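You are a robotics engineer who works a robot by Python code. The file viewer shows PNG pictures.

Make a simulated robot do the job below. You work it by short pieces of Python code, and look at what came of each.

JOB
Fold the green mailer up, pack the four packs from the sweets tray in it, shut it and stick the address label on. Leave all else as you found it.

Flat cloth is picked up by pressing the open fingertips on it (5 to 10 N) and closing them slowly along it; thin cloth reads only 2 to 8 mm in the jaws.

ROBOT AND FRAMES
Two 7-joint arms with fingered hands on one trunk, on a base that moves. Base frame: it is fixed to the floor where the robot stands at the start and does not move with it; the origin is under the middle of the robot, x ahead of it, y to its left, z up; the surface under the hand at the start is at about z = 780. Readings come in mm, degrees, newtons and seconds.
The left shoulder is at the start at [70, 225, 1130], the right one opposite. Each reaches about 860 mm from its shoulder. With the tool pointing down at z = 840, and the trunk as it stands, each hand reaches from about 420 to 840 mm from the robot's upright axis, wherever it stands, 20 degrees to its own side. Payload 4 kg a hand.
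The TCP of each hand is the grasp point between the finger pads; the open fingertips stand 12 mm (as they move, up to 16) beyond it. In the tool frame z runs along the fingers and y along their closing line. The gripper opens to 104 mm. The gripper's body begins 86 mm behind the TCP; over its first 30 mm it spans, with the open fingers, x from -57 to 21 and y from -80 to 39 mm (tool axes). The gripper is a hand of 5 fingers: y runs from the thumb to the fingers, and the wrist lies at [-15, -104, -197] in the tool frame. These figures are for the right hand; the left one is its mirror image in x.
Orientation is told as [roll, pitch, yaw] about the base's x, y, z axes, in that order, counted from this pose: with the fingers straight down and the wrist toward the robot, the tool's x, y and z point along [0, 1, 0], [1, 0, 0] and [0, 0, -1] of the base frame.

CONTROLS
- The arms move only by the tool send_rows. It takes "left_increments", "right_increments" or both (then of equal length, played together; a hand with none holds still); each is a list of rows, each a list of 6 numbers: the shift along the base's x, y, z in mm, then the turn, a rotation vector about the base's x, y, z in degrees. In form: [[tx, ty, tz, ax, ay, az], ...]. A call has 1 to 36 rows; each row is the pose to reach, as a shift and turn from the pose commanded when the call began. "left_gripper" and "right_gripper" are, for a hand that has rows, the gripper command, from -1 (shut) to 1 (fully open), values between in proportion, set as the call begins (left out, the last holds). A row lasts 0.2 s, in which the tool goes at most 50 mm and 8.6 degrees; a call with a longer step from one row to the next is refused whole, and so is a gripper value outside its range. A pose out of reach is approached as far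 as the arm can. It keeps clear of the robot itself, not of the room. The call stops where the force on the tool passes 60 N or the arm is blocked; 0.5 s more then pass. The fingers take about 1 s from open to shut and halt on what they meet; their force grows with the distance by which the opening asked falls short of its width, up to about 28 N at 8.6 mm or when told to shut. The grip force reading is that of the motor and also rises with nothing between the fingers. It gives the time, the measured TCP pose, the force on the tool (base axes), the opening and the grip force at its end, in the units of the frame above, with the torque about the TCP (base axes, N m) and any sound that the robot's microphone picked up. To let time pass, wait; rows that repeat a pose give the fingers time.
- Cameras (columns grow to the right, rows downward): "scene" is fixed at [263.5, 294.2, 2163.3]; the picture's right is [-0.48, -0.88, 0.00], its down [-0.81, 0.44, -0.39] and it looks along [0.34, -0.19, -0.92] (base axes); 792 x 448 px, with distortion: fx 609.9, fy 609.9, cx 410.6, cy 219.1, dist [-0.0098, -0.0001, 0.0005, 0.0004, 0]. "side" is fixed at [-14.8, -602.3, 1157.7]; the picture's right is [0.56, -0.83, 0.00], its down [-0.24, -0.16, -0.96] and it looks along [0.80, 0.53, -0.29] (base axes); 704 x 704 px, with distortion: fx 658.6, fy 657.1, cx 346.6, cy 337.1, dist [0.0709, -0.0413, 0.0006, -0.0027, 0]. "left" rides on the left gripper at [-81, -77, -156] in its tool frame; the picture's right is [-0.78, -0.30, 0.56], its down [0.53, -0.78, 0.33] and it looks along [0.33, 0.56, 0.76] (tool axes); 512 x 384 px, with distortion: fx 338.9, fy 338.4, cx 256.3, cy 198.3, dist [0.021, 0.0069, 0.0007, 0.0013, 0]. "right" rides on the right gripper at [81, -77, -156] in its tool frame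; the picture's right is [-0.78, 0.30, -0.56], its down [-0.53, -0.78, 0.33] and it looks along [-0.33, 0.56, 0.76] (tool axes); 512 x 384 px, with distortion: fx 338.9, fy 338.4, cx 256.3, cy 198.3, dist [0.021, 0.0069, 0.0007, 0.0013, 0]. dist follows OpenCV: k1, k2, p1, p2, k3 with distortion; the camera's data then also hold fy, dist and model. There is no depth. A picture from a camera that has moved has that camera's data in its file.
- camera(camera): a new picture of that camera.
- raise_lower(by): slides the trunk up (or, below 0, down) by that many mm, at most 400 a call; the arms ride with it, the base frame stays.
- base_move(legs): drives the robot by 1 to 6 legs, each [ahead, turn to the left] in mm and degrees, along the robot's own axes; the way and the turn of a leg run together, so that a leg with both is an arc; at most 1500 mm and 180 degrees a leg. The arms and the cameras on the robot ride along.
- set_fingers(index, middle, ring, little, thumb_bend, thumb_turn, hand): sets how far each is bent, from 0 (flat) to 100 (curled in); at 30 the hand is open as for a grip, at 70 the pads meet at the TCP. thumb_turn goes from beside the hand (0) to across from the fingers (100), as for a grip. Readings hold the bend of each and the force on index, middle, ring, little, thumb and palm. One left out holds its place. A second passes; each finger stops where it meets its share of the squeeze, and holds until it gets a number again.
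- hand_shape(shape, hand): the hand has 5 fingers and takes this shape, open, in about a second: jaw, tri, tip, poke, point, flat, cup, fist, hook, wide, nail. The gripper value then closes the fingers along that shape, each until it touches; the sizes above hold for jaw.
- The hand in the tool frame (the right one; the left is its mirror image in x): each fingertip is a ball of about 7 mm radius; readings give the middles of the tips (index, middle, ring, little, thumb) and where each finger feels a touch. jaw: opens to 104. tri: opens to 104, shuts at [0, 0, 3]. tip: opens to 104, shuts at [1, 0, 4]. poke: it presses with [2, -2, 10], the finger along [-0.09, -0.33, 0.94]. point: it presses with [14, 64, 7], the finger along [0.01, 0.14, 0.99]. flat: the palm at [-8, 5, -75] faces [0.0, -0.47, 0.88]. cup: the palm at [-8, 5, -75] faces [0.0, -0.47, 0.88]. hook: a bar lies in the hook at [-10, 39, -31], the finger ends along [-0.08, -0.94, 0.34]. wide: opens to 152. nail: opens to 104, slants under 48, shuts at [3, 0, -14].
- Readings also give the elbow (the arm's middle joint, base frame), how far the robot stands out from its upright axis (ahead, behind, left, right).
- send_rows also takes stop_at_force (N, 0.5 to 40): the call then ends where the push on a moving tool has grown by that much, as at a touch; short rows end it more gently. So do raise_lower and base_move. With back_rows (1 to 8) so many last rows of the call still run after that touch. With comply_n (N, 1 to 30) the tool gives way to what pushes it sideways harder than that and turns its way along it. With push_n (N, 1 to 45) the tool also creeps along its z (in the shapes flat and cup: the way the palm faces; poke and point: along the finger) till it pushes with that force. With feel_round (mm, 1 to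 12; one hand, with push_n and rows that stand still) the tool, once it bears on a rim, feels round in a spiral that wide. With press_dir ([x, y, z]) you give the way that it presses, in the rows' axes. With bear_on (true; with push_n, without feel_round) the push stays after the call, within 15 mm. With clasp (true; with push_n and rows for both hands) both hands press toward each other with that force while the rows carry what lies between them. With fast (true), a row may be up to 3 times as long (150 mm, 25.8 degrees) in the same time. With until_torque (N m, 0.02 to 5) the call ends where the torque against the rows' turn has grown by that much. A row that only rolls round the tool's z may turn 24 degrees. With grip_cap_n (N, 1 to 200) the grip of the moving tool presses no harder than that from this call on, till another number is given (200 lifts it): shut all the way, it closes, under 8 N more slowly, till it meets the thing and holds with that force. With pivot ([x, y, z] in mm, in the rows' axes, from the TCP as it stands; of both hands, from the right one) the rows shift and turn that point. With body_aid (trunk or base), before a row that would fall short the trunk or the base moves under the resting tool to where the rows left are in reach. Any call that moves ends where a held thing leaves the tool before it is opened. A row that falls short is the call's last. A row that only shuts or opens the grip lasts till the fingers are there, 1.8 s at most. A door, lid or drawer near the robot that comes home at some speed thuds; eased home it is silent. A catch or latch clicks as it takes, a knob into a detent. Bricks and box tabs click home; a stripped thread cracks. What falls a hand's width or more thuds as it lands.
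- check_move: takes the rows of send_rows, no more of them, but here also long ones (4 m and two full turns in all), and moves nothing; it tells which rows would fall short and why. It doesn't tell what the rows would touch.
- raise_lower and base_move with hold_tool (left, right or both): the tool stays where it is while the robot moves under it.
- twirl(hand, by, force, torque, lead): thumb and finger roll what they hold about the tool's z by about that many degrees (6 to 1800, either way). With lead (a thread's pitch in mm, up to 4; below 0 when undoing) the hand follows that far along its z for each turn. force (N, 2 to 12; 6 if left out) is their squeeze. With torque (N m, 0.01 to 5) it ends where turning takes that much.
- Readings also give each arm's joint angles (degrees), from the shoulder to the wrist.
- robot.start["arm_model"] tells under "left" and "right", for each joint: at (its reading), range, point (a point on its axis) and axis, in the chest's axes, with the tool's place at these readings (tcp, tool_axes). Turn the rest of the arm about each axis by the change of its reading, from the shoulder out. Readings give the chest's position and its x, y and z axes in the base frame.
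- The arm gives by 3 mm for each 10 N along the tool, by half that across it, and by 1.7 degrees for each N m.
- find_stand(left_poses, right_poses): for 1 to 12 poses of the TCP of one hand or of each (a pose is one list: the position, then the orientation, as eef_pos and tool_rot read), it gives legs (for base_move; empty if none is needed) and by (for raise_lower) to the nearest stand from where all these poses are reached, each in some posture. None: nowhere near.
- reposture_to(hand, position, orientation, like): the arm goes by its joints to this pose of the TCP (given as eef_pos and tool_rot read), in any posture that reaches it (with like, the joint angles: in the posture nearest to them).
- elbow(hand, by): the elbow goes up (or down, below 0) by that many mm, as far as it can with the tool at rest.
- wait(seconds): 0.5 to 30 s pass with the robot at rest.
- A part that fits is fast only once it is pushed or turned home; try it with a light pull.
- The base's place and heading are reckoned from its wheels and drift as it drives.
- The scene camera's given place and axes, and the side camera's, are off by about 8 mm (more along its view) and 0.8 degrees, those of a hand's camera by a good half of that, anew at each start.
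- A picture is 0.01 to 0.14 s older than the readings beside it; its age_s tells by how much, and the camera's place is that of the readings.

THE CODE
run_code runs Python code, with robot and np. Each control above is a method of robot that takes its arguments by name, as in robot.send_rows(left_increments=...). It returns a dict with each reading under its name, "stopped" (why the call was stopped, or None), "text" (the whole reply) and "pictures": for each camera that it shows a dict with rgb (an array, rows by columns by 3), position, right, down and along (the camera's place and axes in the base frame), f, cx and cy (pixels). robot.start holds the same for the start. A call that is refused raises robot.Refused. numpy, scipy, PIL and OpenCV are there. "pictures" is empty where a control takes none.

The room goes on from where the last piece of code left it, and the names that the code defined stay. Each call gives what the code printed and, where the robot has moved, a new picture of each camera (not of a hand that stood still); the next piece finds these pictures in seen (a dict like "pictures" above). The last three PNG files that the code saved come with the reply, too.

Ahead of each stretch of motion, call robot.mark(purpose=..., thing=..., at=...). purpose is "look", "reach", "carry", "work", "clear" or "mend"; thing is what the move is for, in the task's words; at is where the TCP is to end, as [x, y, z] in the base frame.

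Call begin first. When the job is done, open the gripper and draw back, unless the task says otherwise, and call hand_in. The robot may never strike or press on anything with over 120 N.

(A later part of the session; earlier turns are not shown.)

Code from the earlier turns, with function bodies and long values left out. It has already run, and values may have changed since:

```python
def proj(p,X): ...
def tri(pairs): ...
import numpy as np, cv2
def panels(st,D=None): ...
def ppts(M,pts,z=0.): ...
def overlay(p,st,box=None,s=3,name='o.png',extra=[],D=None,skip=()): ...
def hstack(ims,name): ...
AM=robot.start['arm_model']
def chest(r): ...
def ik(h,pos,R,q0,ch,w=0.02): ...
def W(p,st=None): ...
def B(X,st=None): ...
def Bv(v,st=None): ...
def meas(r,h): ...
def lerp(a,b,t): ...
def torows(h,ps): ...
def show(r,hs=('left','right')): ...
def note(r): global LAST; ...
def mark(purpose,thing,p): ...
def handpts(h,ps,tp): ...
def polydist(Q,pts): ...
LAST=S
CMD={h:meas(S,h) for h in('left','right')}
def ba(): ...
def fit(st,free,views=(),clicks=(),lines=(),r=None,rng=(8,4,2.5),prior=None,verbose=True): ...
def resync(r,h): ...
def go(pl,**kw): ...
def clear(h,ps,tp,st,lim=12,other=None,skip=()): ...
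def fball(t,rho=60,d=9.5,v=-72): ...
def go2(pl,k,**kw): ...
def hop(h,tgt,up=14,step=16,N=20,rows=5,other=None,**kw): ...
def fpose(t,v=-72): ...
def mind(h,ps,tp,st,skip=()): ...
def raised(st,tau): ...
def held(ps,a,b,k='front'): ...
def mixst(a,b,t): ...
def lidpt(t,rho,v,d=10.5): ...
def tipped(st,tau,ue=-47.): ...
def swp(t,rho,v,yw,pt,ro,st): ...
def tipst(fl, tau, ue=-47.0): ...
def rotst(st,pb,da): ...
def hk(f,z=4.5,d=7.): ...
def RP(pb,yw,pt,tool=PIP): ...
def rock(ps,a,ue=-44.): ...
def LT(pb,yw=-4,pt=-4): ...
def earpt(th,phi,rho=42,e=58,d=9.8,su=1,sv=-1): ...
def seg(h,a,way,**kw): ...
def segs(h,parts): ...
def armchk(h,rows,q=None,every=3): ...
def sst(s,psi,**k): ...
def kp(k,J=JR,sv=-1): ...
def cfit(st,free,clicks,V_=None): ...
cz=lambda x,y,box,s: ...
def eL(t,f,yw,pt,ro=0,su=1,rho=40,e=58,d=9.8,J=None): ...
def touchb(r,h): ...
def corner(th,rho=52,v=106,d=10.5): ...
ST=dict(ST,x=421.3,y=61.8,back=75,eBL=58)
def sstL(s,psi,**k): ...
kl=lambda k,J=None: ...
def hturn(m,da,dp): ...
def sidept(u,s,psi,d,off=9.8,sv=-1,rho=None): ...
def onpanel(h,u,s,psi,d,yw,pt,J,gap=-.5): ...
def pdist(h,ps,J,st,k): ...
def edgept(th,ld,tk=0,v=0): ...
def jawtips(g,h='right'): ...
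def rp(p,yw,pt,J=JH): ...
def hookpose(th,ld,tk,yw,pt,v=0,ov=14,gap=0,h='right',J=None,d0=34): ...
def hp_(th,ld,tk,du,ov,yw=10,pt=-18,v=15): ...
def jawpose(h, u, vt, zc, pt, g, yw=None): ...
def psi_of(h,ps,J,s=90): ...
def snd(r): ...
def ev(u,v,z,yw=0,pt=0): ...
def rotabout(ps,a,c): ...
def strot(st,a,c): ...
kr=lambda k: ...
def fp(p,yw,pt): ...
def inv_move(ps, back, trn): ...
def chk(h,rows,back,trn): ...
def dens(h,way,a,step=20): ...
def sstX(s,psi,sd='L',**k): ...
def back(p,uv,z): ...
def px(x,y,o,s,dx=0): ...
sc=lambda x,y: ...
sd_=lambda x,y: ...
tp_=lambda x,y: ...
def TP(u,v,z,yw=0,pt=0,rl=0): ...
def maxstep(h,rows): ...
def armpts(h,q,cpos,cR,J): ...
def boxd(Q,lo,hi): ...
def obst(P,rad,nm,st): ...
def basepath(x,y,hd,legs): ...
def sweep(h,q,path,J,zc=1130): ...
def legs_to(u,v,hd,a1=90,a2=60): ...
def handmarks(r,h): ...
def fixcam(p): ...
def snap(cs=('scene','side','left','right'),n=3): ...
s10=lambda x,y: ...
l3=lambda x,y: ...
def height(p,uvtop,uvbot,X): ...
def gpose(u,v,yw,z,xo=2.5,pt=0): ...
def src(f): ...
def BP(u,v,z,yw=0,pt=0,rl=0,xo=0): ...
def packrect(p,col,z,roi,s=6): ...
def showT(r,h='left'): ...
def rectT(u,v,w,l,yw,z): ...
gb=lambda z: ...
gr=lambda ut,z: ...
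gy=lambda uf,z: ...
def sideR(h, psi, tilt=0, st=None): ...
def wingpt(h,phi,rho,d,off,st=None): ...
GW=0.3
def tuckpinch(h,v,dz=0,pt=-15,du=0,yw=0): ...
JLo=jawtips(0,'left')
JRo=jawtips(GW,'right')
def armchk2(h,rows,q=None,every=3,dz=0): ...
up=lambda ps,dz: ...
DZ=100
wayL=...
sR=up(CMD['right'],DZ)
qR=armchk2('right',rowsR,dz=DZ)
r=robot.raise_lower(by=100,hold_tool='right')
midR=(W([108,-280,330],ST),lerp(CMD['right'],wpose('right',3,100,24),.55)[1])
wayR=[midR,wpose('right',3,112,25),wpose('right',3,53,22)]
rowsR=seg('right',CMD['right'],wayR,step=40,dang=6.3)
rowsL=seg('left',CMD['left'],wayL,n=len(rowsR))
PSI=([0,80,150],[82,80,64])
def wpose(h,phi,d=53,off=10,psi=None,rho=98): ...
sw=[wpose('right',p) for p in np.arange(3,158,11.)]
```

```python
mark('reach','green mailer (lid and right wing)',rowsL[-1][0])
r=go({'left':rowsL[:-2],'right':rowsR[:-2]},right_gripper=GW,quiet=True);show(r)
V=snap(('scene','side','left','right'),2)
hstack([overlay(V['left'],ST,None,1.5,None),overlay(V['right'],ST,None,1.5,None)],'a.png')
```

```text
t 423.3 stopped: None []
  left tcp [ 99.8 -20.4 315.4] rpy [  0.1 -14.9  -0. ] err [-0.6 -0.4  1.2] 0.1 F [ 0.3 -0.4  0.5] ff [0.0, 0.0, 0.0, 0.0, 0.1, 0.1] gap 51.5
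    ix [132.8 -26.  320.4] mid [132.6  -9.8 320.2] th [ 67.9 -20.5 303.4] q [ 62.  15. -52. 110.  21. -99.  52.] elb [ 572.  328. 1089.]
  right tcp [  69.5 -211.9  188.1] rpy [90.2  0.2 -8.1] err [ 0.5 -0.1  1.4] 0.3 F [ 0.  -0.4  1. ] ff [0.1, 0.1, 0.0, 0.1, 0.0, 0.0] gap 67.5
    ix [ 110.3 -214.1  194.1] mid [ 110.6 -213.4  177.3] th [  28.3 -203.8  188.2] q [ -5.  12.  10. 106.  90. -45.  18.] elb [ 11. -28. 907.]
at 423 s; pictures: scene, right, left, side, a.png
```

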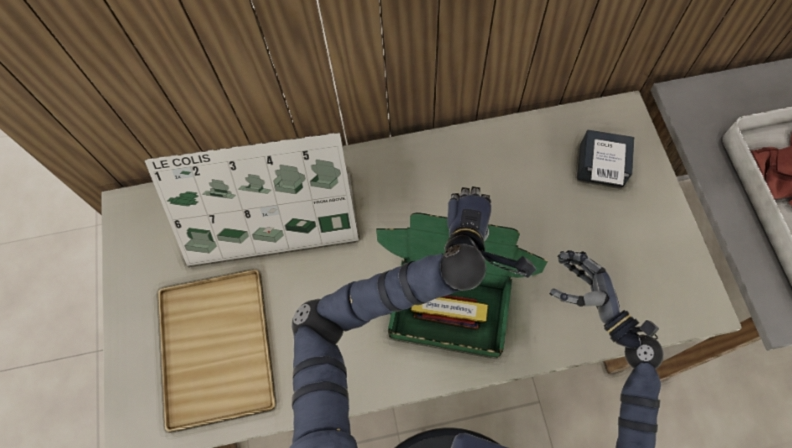

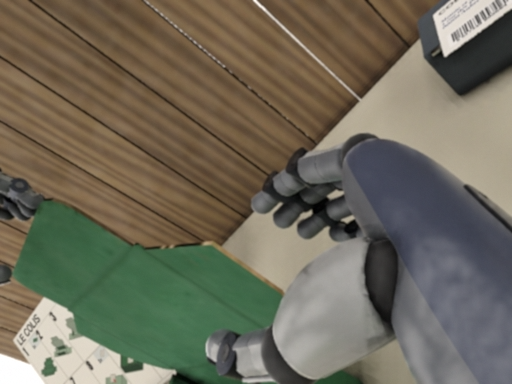

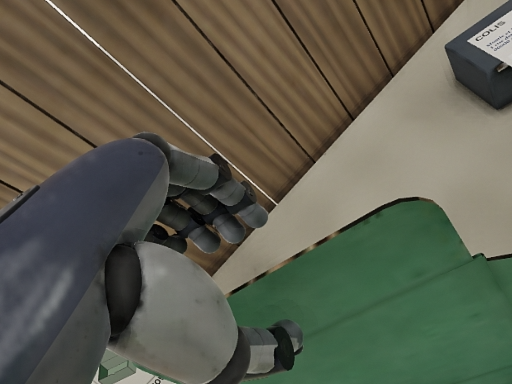

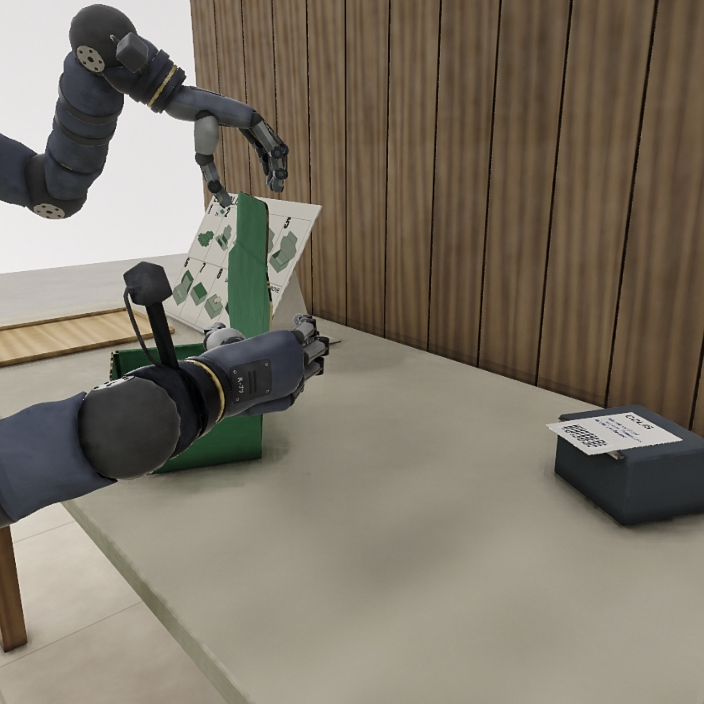

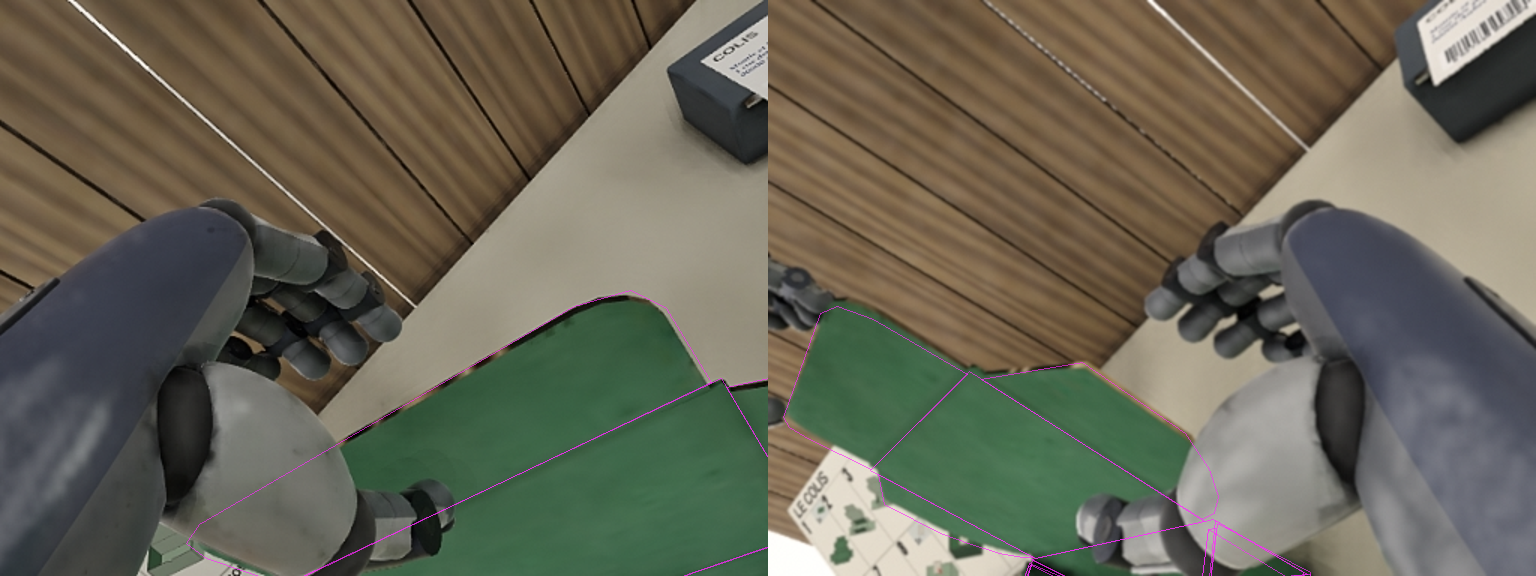

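```python
r=go({'left':rowsL[-2:],'right':rowsR[-2:]},quiet=True)
r=go({'left':[CMD['left']]*5},left_gripper=-1,grip_cap_n=20,quiet=True);show(r);print(touchb(r,'left'))
PSI=([0,80,150],[82,80,68])
sw=[wpose('right',p) for p in np.arange(3,152,6.5)]
print(robot.check_move(right_increments=torows('right',sw))['text'][:300])
```

```text
t 426.7 stopped: None ['left_touch: [[-5.8, -1.2, -12.8], [10.3, -1.8, 1.1], [28.3, -3.6, 0.0], [41.7, -1.6, -12.8], [1.0, -7.0, 4.7]]']
  left tcp [ 98.6 -19.3 292.2] rpy [  0.3 -14.6  -0. ] err [-2.3  0.7 -1.2] 0.5 F [-1.   0.8  0.1] ff [15.6, 1.2, 2.2, 0.8, 20.5, 0.1] gap 0.1
    ix [100.6 -22.6 289.8] mid [101.8  -8.  291.8] th [ 88.5 -18.3 286.6] q [ 60.  16. -54. 110.  19. -97.  53.] elb [ 571.  334. 1074.]
  right tcp [  72.4 -167.   189.1] rpy [90.2  0.2 -8.1] err [0.4 0.2 2.4] 0.3 F [ 0.7 -0.2  0.3] ff [0.0, 0.1, 0.0, 0.1, 0.0, 0.0] gap 67.5
    ix [ 113.2 -169.2  195.1] mid [ 113.5 -168.4  178.3] th [  31.1 -158.8  189.2] q [ -4.  12.   2. 107.  86. -38.  21.] elb [ 19. -32. 909.]
[array([ 94.2, -25.2, 304.3]), array([ 97.1,  -9. , 290.7]), array([ 95.1,   9. , 291.4]), array([ 93.8,  22.3, 304.4]), array([ 93. , -18.3, 285.9])]
every row is in reach
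right fingertips at the last pose, as now bent (base frame): [[541.0, -45.0, 982.0], [541.0, -45.0, 965.0], [538.0, -47.0, 948.0], [528.0, -55.0, 934.0], [498.0, 26.0, 975.0]]
at 427 s; pictures: scene, right, left, side
```

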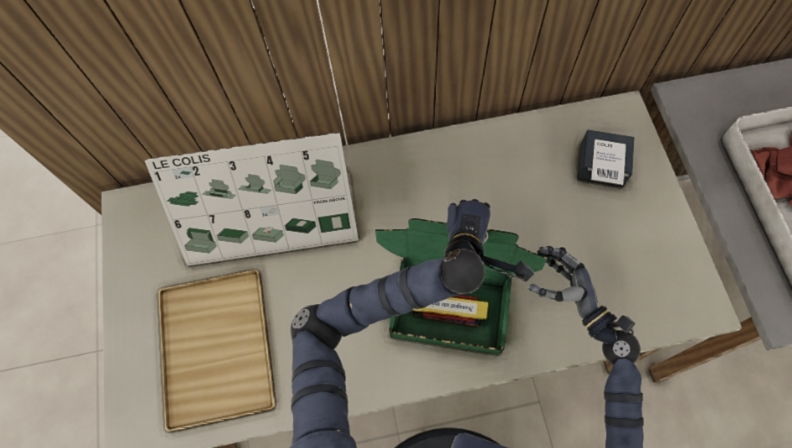

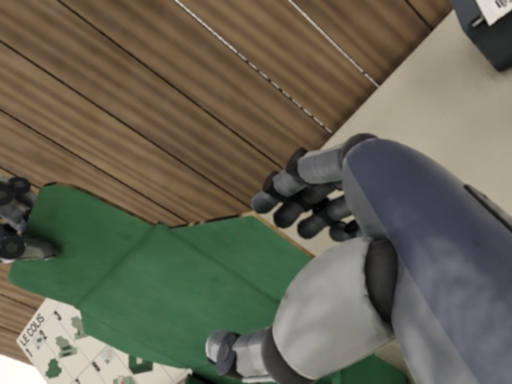

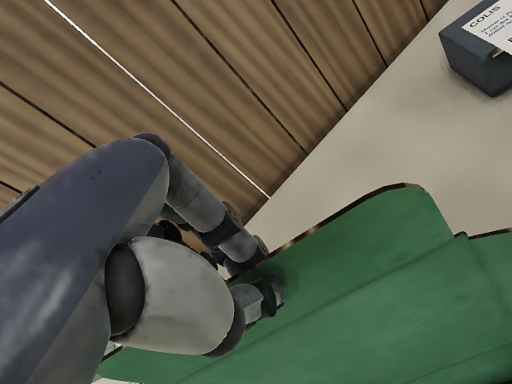

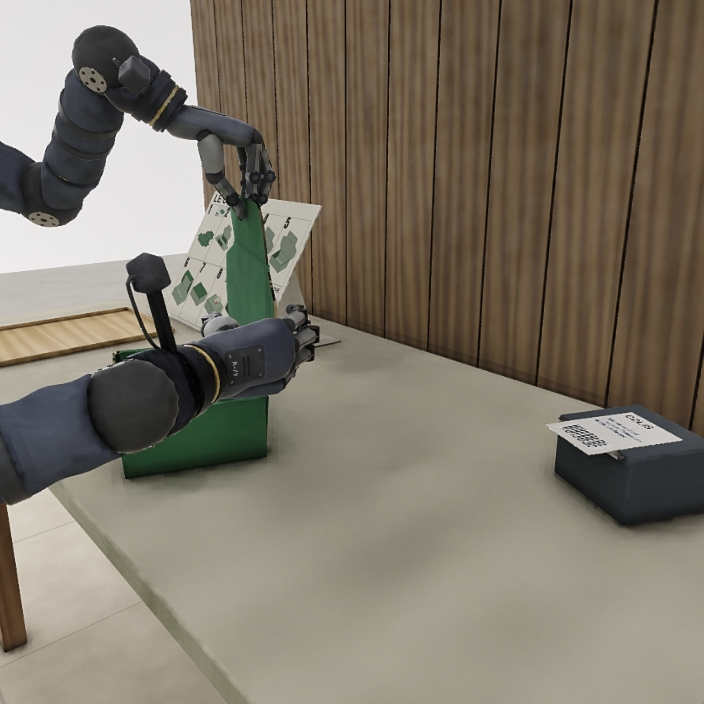

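```python
def refit(free,cams=('scene','side','left','right'),st0=None,rng=(8,4,2.5),img=True):
    global V
    V=snap(cams,3)
    st=fit(dict(st0 or ST),free,[V[c] for c in cams],rng=rng)
    if img:
        ims=[]
        if 'scene' in V: ims.append(overlay(V['scene'],st,(360,190,560,370),3.2,None))
        if 'side' in V: ims.append(overlay(V['side'],st,(60,180,340,500),1.8,None))
        hstack(ims,'a.png')
        ims=[overlay(V[c],st,None,1.5,None) for c in ('left','right') if c in V]
        if ims: hstack(ims,'b.png')
    return {k:float(v) for k,v in st.items()}
st=refit(['x','y','yaw','lid','tuck','wL','wR'],st0=dict(ST,tuck=12))
```

```text
fit n 266 med 0.63 {'x': (546.7, 0.3), 'y': (47.3, 0.2), 'yaw': (-37.0, 0.1), 'lid': (-1.0, 0.1), 'tuck': (11.0, 0.4), 'wL': (0.2, 0.5), 'wR': (6.6, 0.3)}
at 427 s; pictures: a.png, b.png
```

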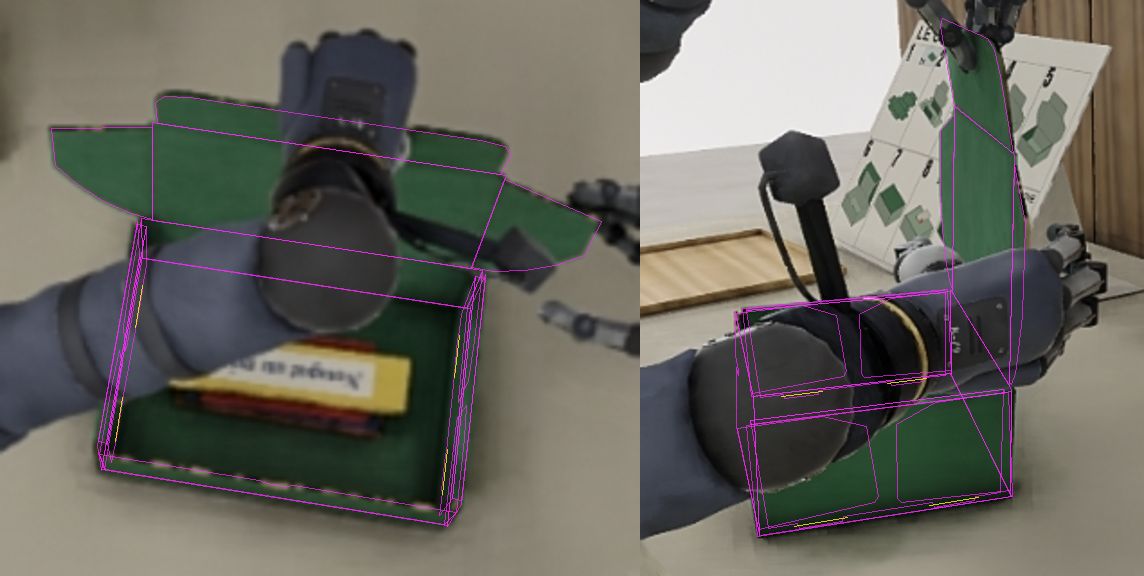

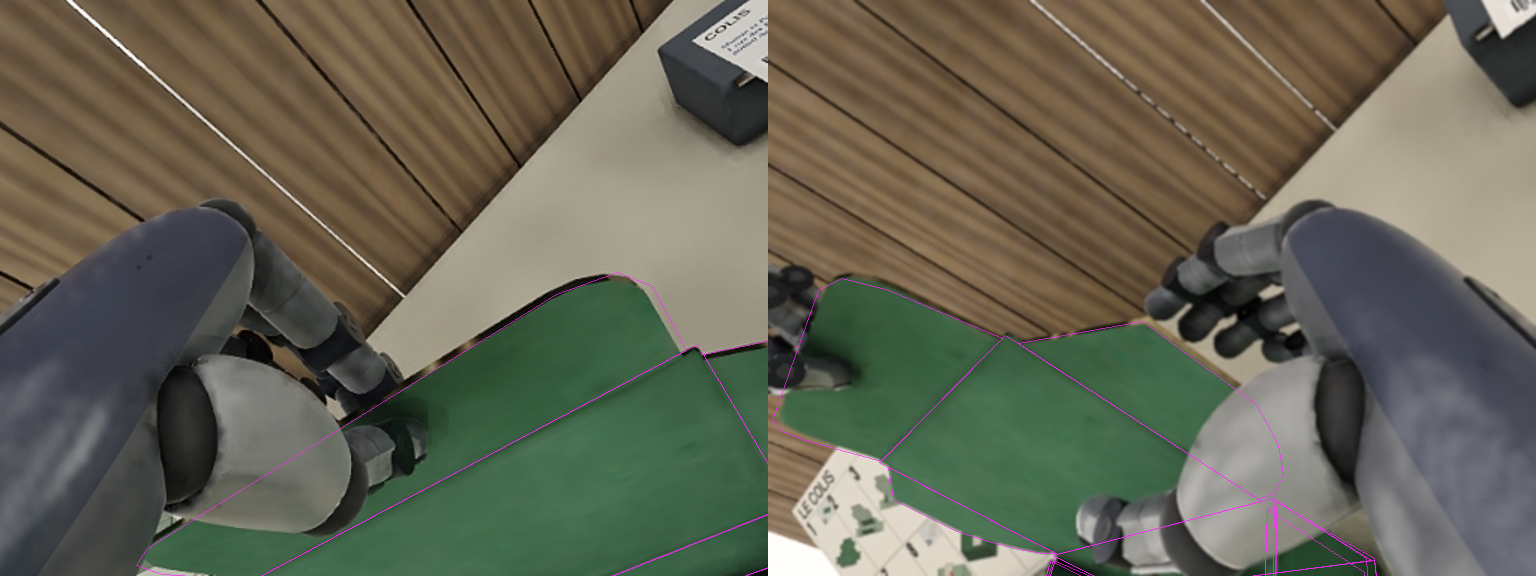

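```python
ST.update(st)
sw=[wpose('right',p) for p in np.arange(5,91,7.)]
mark('work','green mailer (right wing)',wpose('right',148)[0])
r=go({'right':sw},stop_at_force=9,quiet=True);show(r);print(touchb(r,'right') if 'right_touch' in r else None)
st=refit(['x','y','yaw','lid','tuck','wR'],st0=dict(ST,wR=87))
```

```text
t 430.7 stopped: None ['left_touch: [[-6.3, -2.6, 3.1], [11.1, -0.9, 0.3], [28.0, -0.3, -1.5], [44.0, 3.1, -13.1], [0.6, -5.1, 4.3]]', 'right_touch: [[6.1, 37.9, 10.0], [-7.0, 41.5, 12.1], -, -, -]']
  left tcp [ 94.9 -20.1 292.3] rpy [  0.4 -14.8  -1.8] err [-2.   0.7 -1.1] 0.6 F [-1.3  2.7  0.2] ff [6.4, 2.7, 3.9, 4.8, 19.2, 0.0] gap 0.1
    ix [ 98.1 -25.8 289.6] mid [ 99.8  -9.3 291.2] th [ 86.1 -18.4 287. ] q [ 60.  16. -54. 110.  20. -97.  52.] elb [ 571.  336. 1077.]
  right tcp [  -2.3 -124.1  191.7] rpy [ 90.1   0.1 -11.7] err [-0.4 -2.5  0. ] 0.2 F [ 0.4 -2.1 -0.7] ff [0.7, 1.8, 0.0, 0.0, 0.0, 0.0] gap 68.4
    ix [  37.8 -127.9  197.2] mid [  39.2 -129.1  180.9] th [ -43.  -113.5  191.7] q [-15.  12.  -5. 119.  74. -28.  29.] elb [-33.   9. 914.]
[array([  36.8, -122. ,  197.8]), array([  40.8, -120.6,  184.6]), None, None, None]
fit n 293 med 0.73 {'x': (546.9, 0.2), 'y': (54.2, 0.2), 'yaw': (-39.4, 0.1), 'lid': (-2.3, 0.1), 'tuck': (10.3, 0.4), 'wR': (78.7, 0.7)}
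at 431 s; pictures: scene, right, side, a.png, b.png
```

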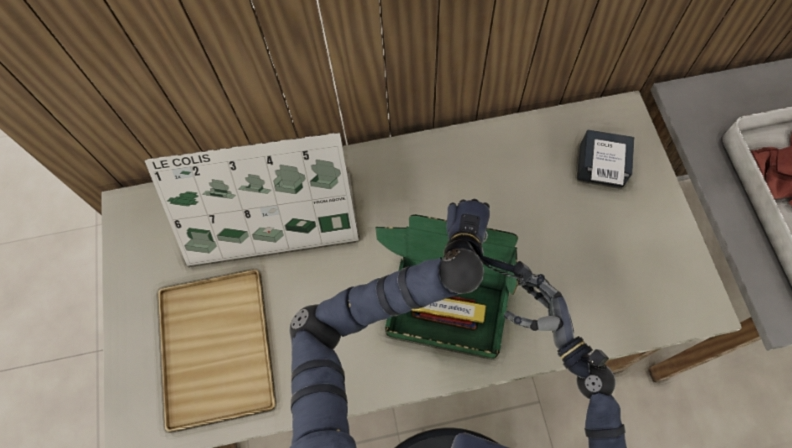

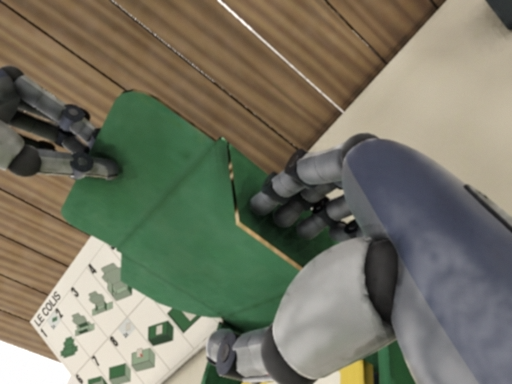

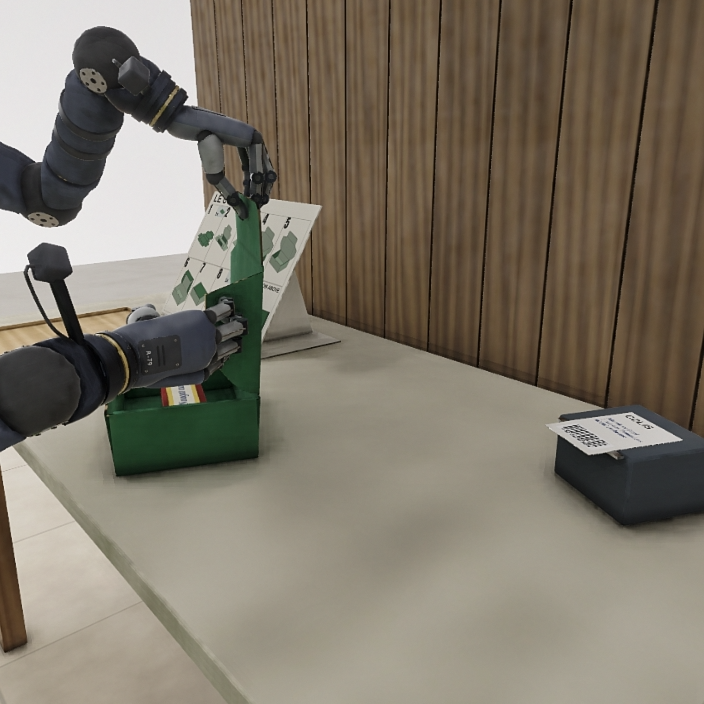

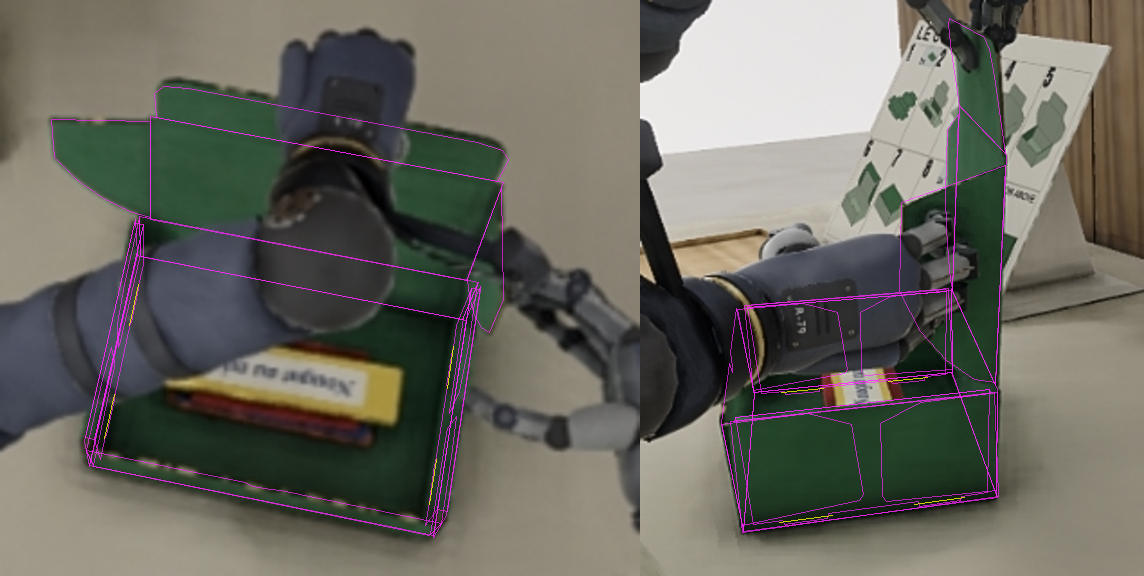

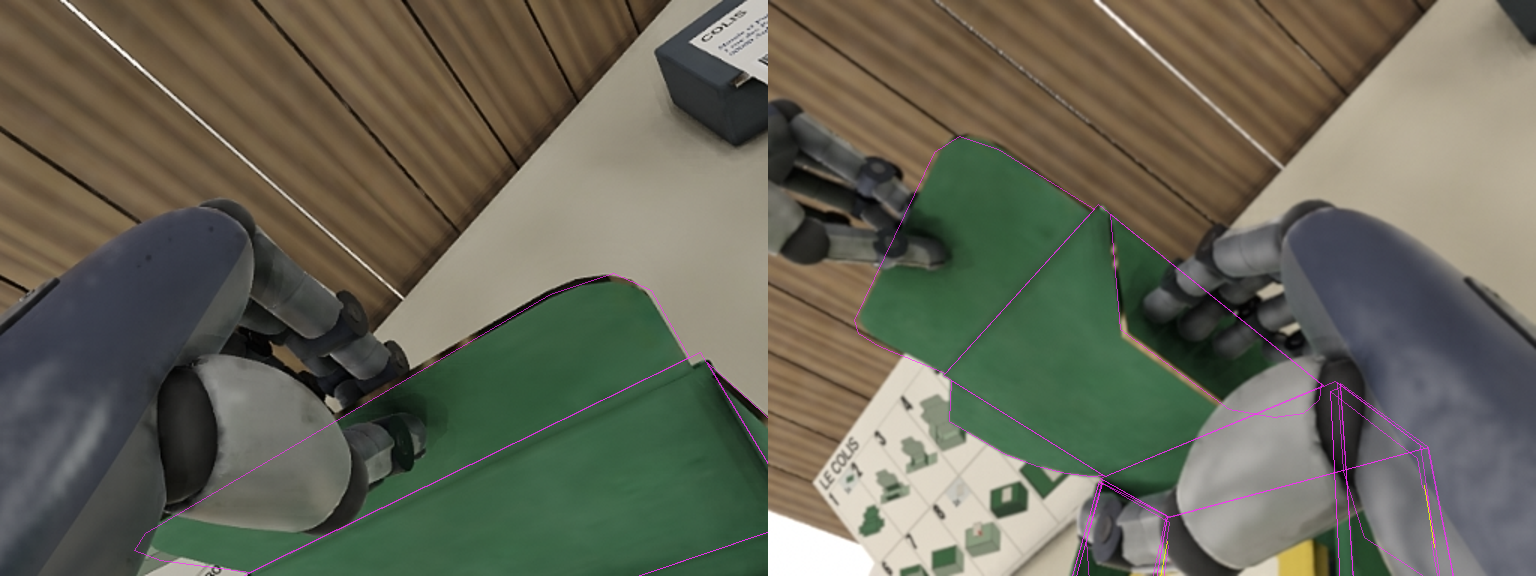

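```python
ST.update(st)
sw=[wpose('right',p) for p in np.arange(88,152,7.)]
print(maxstep('right',sw))
r=go({'right':sw},stop_at_force=9,quiet=True);show(r);print(touchb(r,'right') if 'right_touch' in r else None)
st=refit(['x','y','yaw','lid','tuck','wR'],st0=dict(ST,wR=143))
```

```text
(np.float64(8.0), np.float64(2.2))
t 434.2 stopped: None ['left_touch: [[-6.0, 0.0, 3.5], [10.1, -1.3, 1.1], [26.8, -2.0, -0.8], [43.1, -0.6, -14.5], [-0.4, -3.4, 2.4]]', 'right_touch: [[8.9, 43.8, 11.2], -, -, -, -]']
  left tcp [100.1 -22.  292.5] rpy [  0.3 -14.8   0.9] err [-1.9  0.1 -0.9] 0.4 F [ 1.9  0.9 -0.6] ff [7.4, 3.6, 2.7, 2.0, 15.1, 0.0] gap 0.1
    ix [105.1 -27.3 289.5] mid [104.4 -11.  291.4] th [ 92.  -23.3 288.7] q [ 60.  16. -54. 110.  19. -97.  53.] elb [ 571.  336. 1077.]
  right tcp [ 20.5 -61.1 192.2] rpy [ 90.   -0.2 -22.1] err [0.3 1.  1. ] 0.2 F [-1.1 -1.   0.2] ff [0.9, 0.3, 0.0, 0.0, 0.0, 0.0] gap 66.3
    ix [ 59.8 -72.6 198.7] mid [ 60.5 -72.6 181.5] th [-17.6 -43.2 192. ] q [-16.  -5. -14. 118.  34. -18.  48.] elb [ 13. 100. 910.]
[array([ 65.2, -67.1, 201.3]), None, None, None, None]
fit n 233 med 0.72 {'x': (548.3, 0.3), 'y': (43.0, 0.2), 'yaw': (-34.5, 0.1), 'lid': (2.4, 0.2), 'tuck': (-8.4, 0.7), 'wR': (736.5, 4.4)}
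at 434 s; pictures: scene, right, side, a.png, b.png
```

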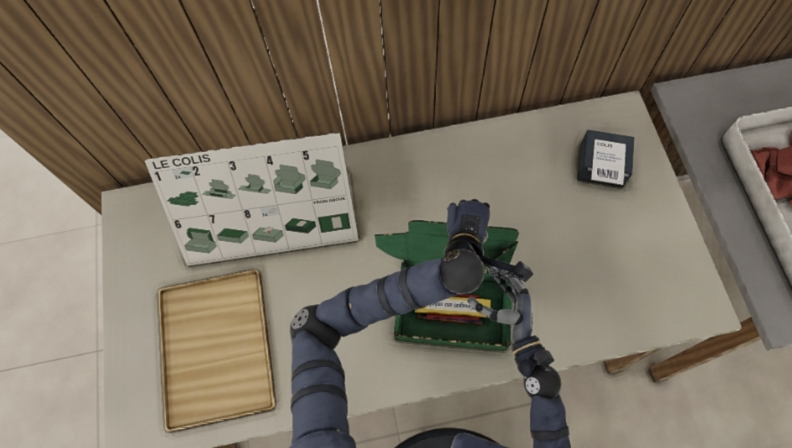

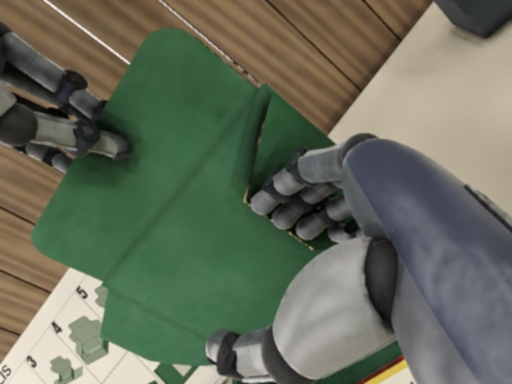

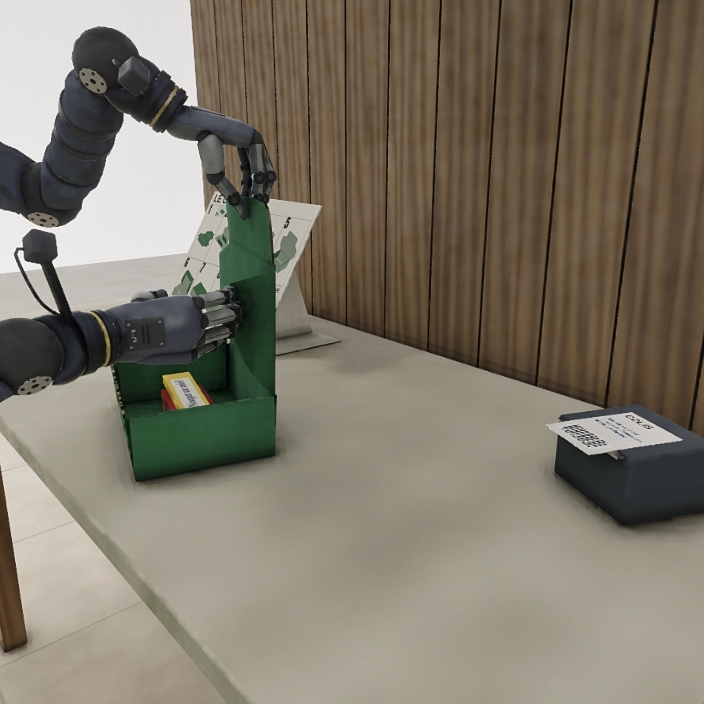

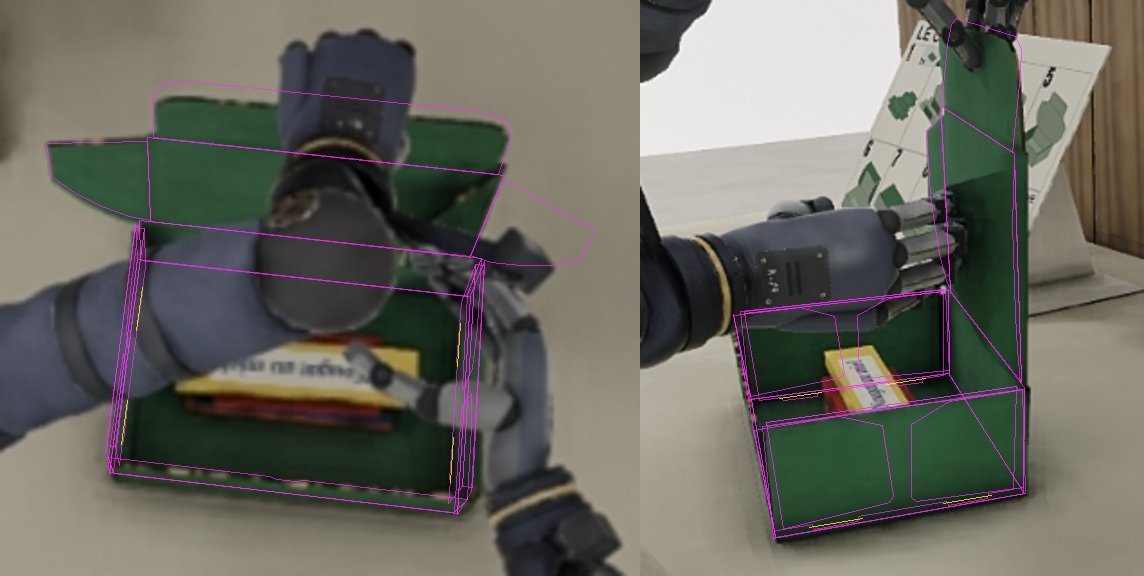

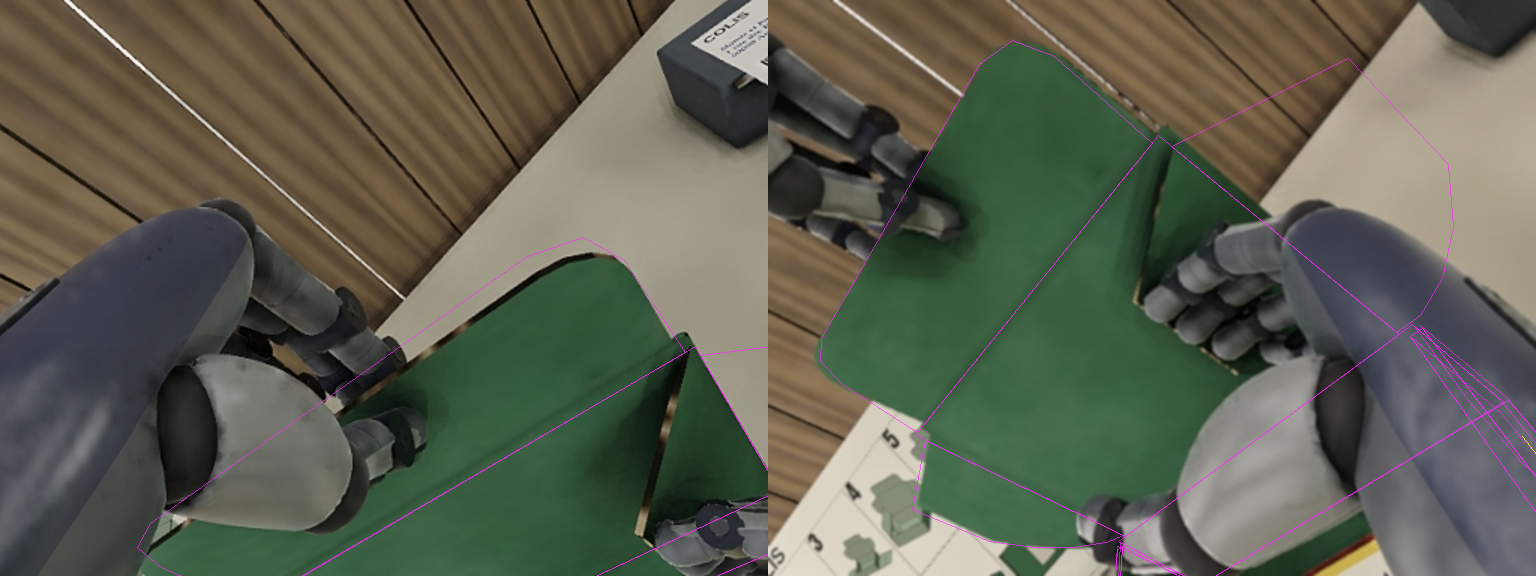

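```python
X,res=tri([(V['left'],(426.7,356.7)),(V['right'],(246,200))]);print(X,res)
s0=dict(st,tuck=10,wR=132,lid=-1,yaw=-33.5,y=40)
st=fit(s0,['x','y','yaw','lid','tuck'],[V[c] for c in V],rng=(6,4,2.5))
st={k:float(v) for k,v in st.items()}
print(B(X,st))
for ph in range(115,150,4):
    M,pts,fl=panels(dict(st,wR=ph))['wR'];c=ppts(M,pts)[5];print(ph,B(c,st).round(1),proj(V['left'],c[None]).round(1),proj(V['right'],c[None]).round(1))
hstack([overlay(V['scene'],st,(360,190,560,370),3.2,None),overlay(V['side'],st,(60,180,340,500),1.8,None)],'a.png')
hstack([overlay(V[c],st,None,1.5,None) for c in ('left','right')],'b.png')
```

```text
[555.22 -37.26 988.39] [array([ 1.7, -2.9]), array([-1.5,  2.4])]
fit n 308 med 0.94 {'x': (547.1, 0.2), 'y': (41.5, 0.1), 'yaw': (-33.4, 0.1), 'lid': (-1.2, 0.2), 'tuck': (12.3, 0.4)}
[ 50.1  -61.25 205.39]
115 [ 32.2 -86.  209.7] [[496.2 364.7]] [[265.3 186.3]]
119 [ 34.3 -81.9 209.6] [[484.4 364.2]] [[260.6 189.6]]
123 [ 36.8 -77.8 209.4] [[472.9 362.9]] [[256.2 192.3]]
127 [ 39.5 -74.  209.2] [[461.8 361. ]] [[252.2 194.5]]
131 [ 42.4 -70.3 209. ] [[451.2 358.6]] [[248.7 196.2]]
135 [ 45.6 -66.9 208.8] [[441.2 355.6]] [[245.5 197.4]]
139 [ 49.  -63.7 208.6] [[431.7 352.1]] [[242.7 198. ]]
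143 [ 52.7 -60.7 208.4] [[422.8 348.2]] [[240.3 198.3]]
147 [ 56.5 -58.  208.1] [[414.5 343.9]] [[238.3 198.1]]
at 434 s; pictures: a.png, b.png
```

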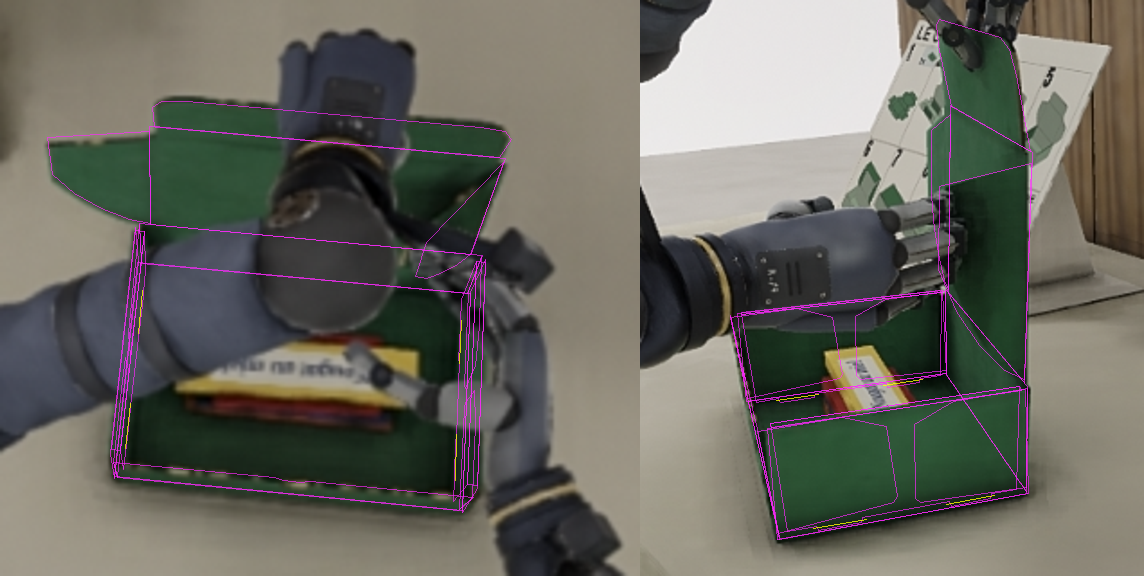

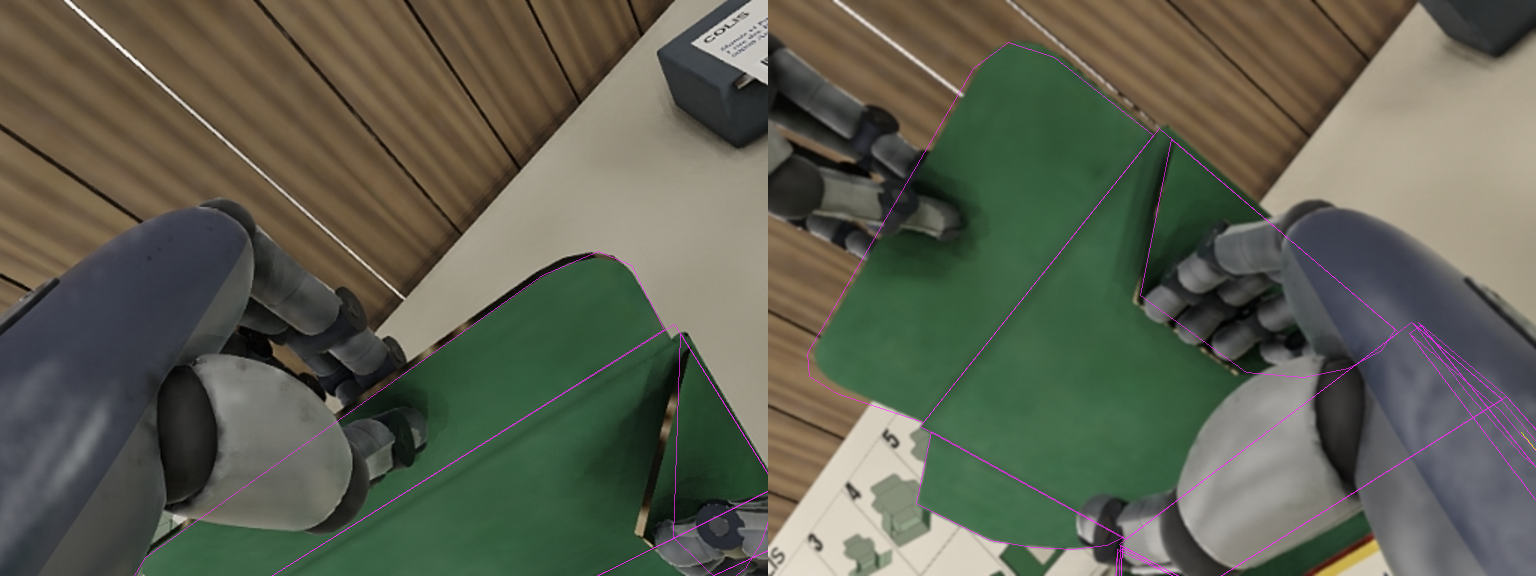

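```python
ST.update(st);ST['wR']=139
p,R_=meas(LAST,'right');tipm=p+R_@np.array(LAST['right_fingertips'][1]);print('mid tip',B(tipm).round(1),'model',B(wingpt('right',139,98,58,10)[0]).round(1), 'psi now',np.degrees(np.arctan2(*Bv(R_[:,2])[[1,0]])))
rows=[wpose('right',144,57,psi=62),wpose('right',148,56,psi=62),wpose('right',152,55,psi=62),wpose('right',155,55,psi=62)]
print(maxstep('right',rows),robot.check_move(right_increments=torows('right',rows))['text'][:200])
r=go({'right':rows},stop_at_force=6,quiet=True);show(r);print(touchb(r,'right') if 'right_touch' in r else None)
st=refit(['x','y','yaw','lid','tuck'],st0=dict(ST,wR=149),rng=(6,4,2.5))
```

```text
mid tip [ 45.4 -68.  181.5] model [ 45.8 -77.3 180.3] psi now 61.8953644311315
(np.float64(8.6), np.float64(0.0)) every row is in reach
right fingertips at the last pose, as now bent (base frame): [[559.0, -50.0, 981.0], [559.0, -50.0, 964.0], [556.0, -52.0, 947.0], [545.0, -60.0, 933.0], [518.0, 22.0, 975.0]]
t 435.5 stopped: None ['left_touch: [[-7.7, 0.3, 2.9], [11.5, -2.1, 0.9], [26.1, -3.0, -0.6], [42.0, -1.8, -13.6], [-0.7, -4.3, 4.2]]', 'right_touch: [[9.1, 43.9, 10.6], -, -, -, -]']
  left tcp [ 90.8 -23.2 292.2] rpy [  0.2 -14.8  -4.9] err [-1.1 -1.  -1.2] 0.3 F [1.4 0.9 0.5] ff [10.6, 3.8, 2.3, 1.0, 17.1, 0.1] gap 0.1
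    ix [ 95.4 -31.8 288.5] mid [ 94.8 -12.3 291.3] th [ 82.3 -23.4 287.1] q [ 60.  16. -54. 110.  19. -97.  53.] elb [ 572.  335. 1077.]
  right tcp [ 20.9 -53.5 190.4] rpy [ 90.1  -0.2 -28.1] err [-0.9  0.4 -0.2] 0.2 F [-1.7 -0.5  0.8] ff [1.5, 0.0, 0.1, 0.0, 0.0, 0.0] gap 66.8
    ix [ 58.8 -69.1 196.9] mid [ 59.5 -69.1 179.8] th [-15.1 -31.8 190.2] q [-13.  -3. -15. 116.  29. -17.  56.] elb [ 21.  76. 905.]
[array([ 64.6, -64.8, 199.7]), None, None, None, None]
fit n 348 med 0.84 {'x': (549.2, 0.2), 'y': (37.2, 0.2), 'yaw': (-32.6, 0.1), 'lid': (-0.3, 0.1), 'tuck': (14.1, 0.3)}
at 436 s; pictures: scene, right, side, a.png, b.png
```

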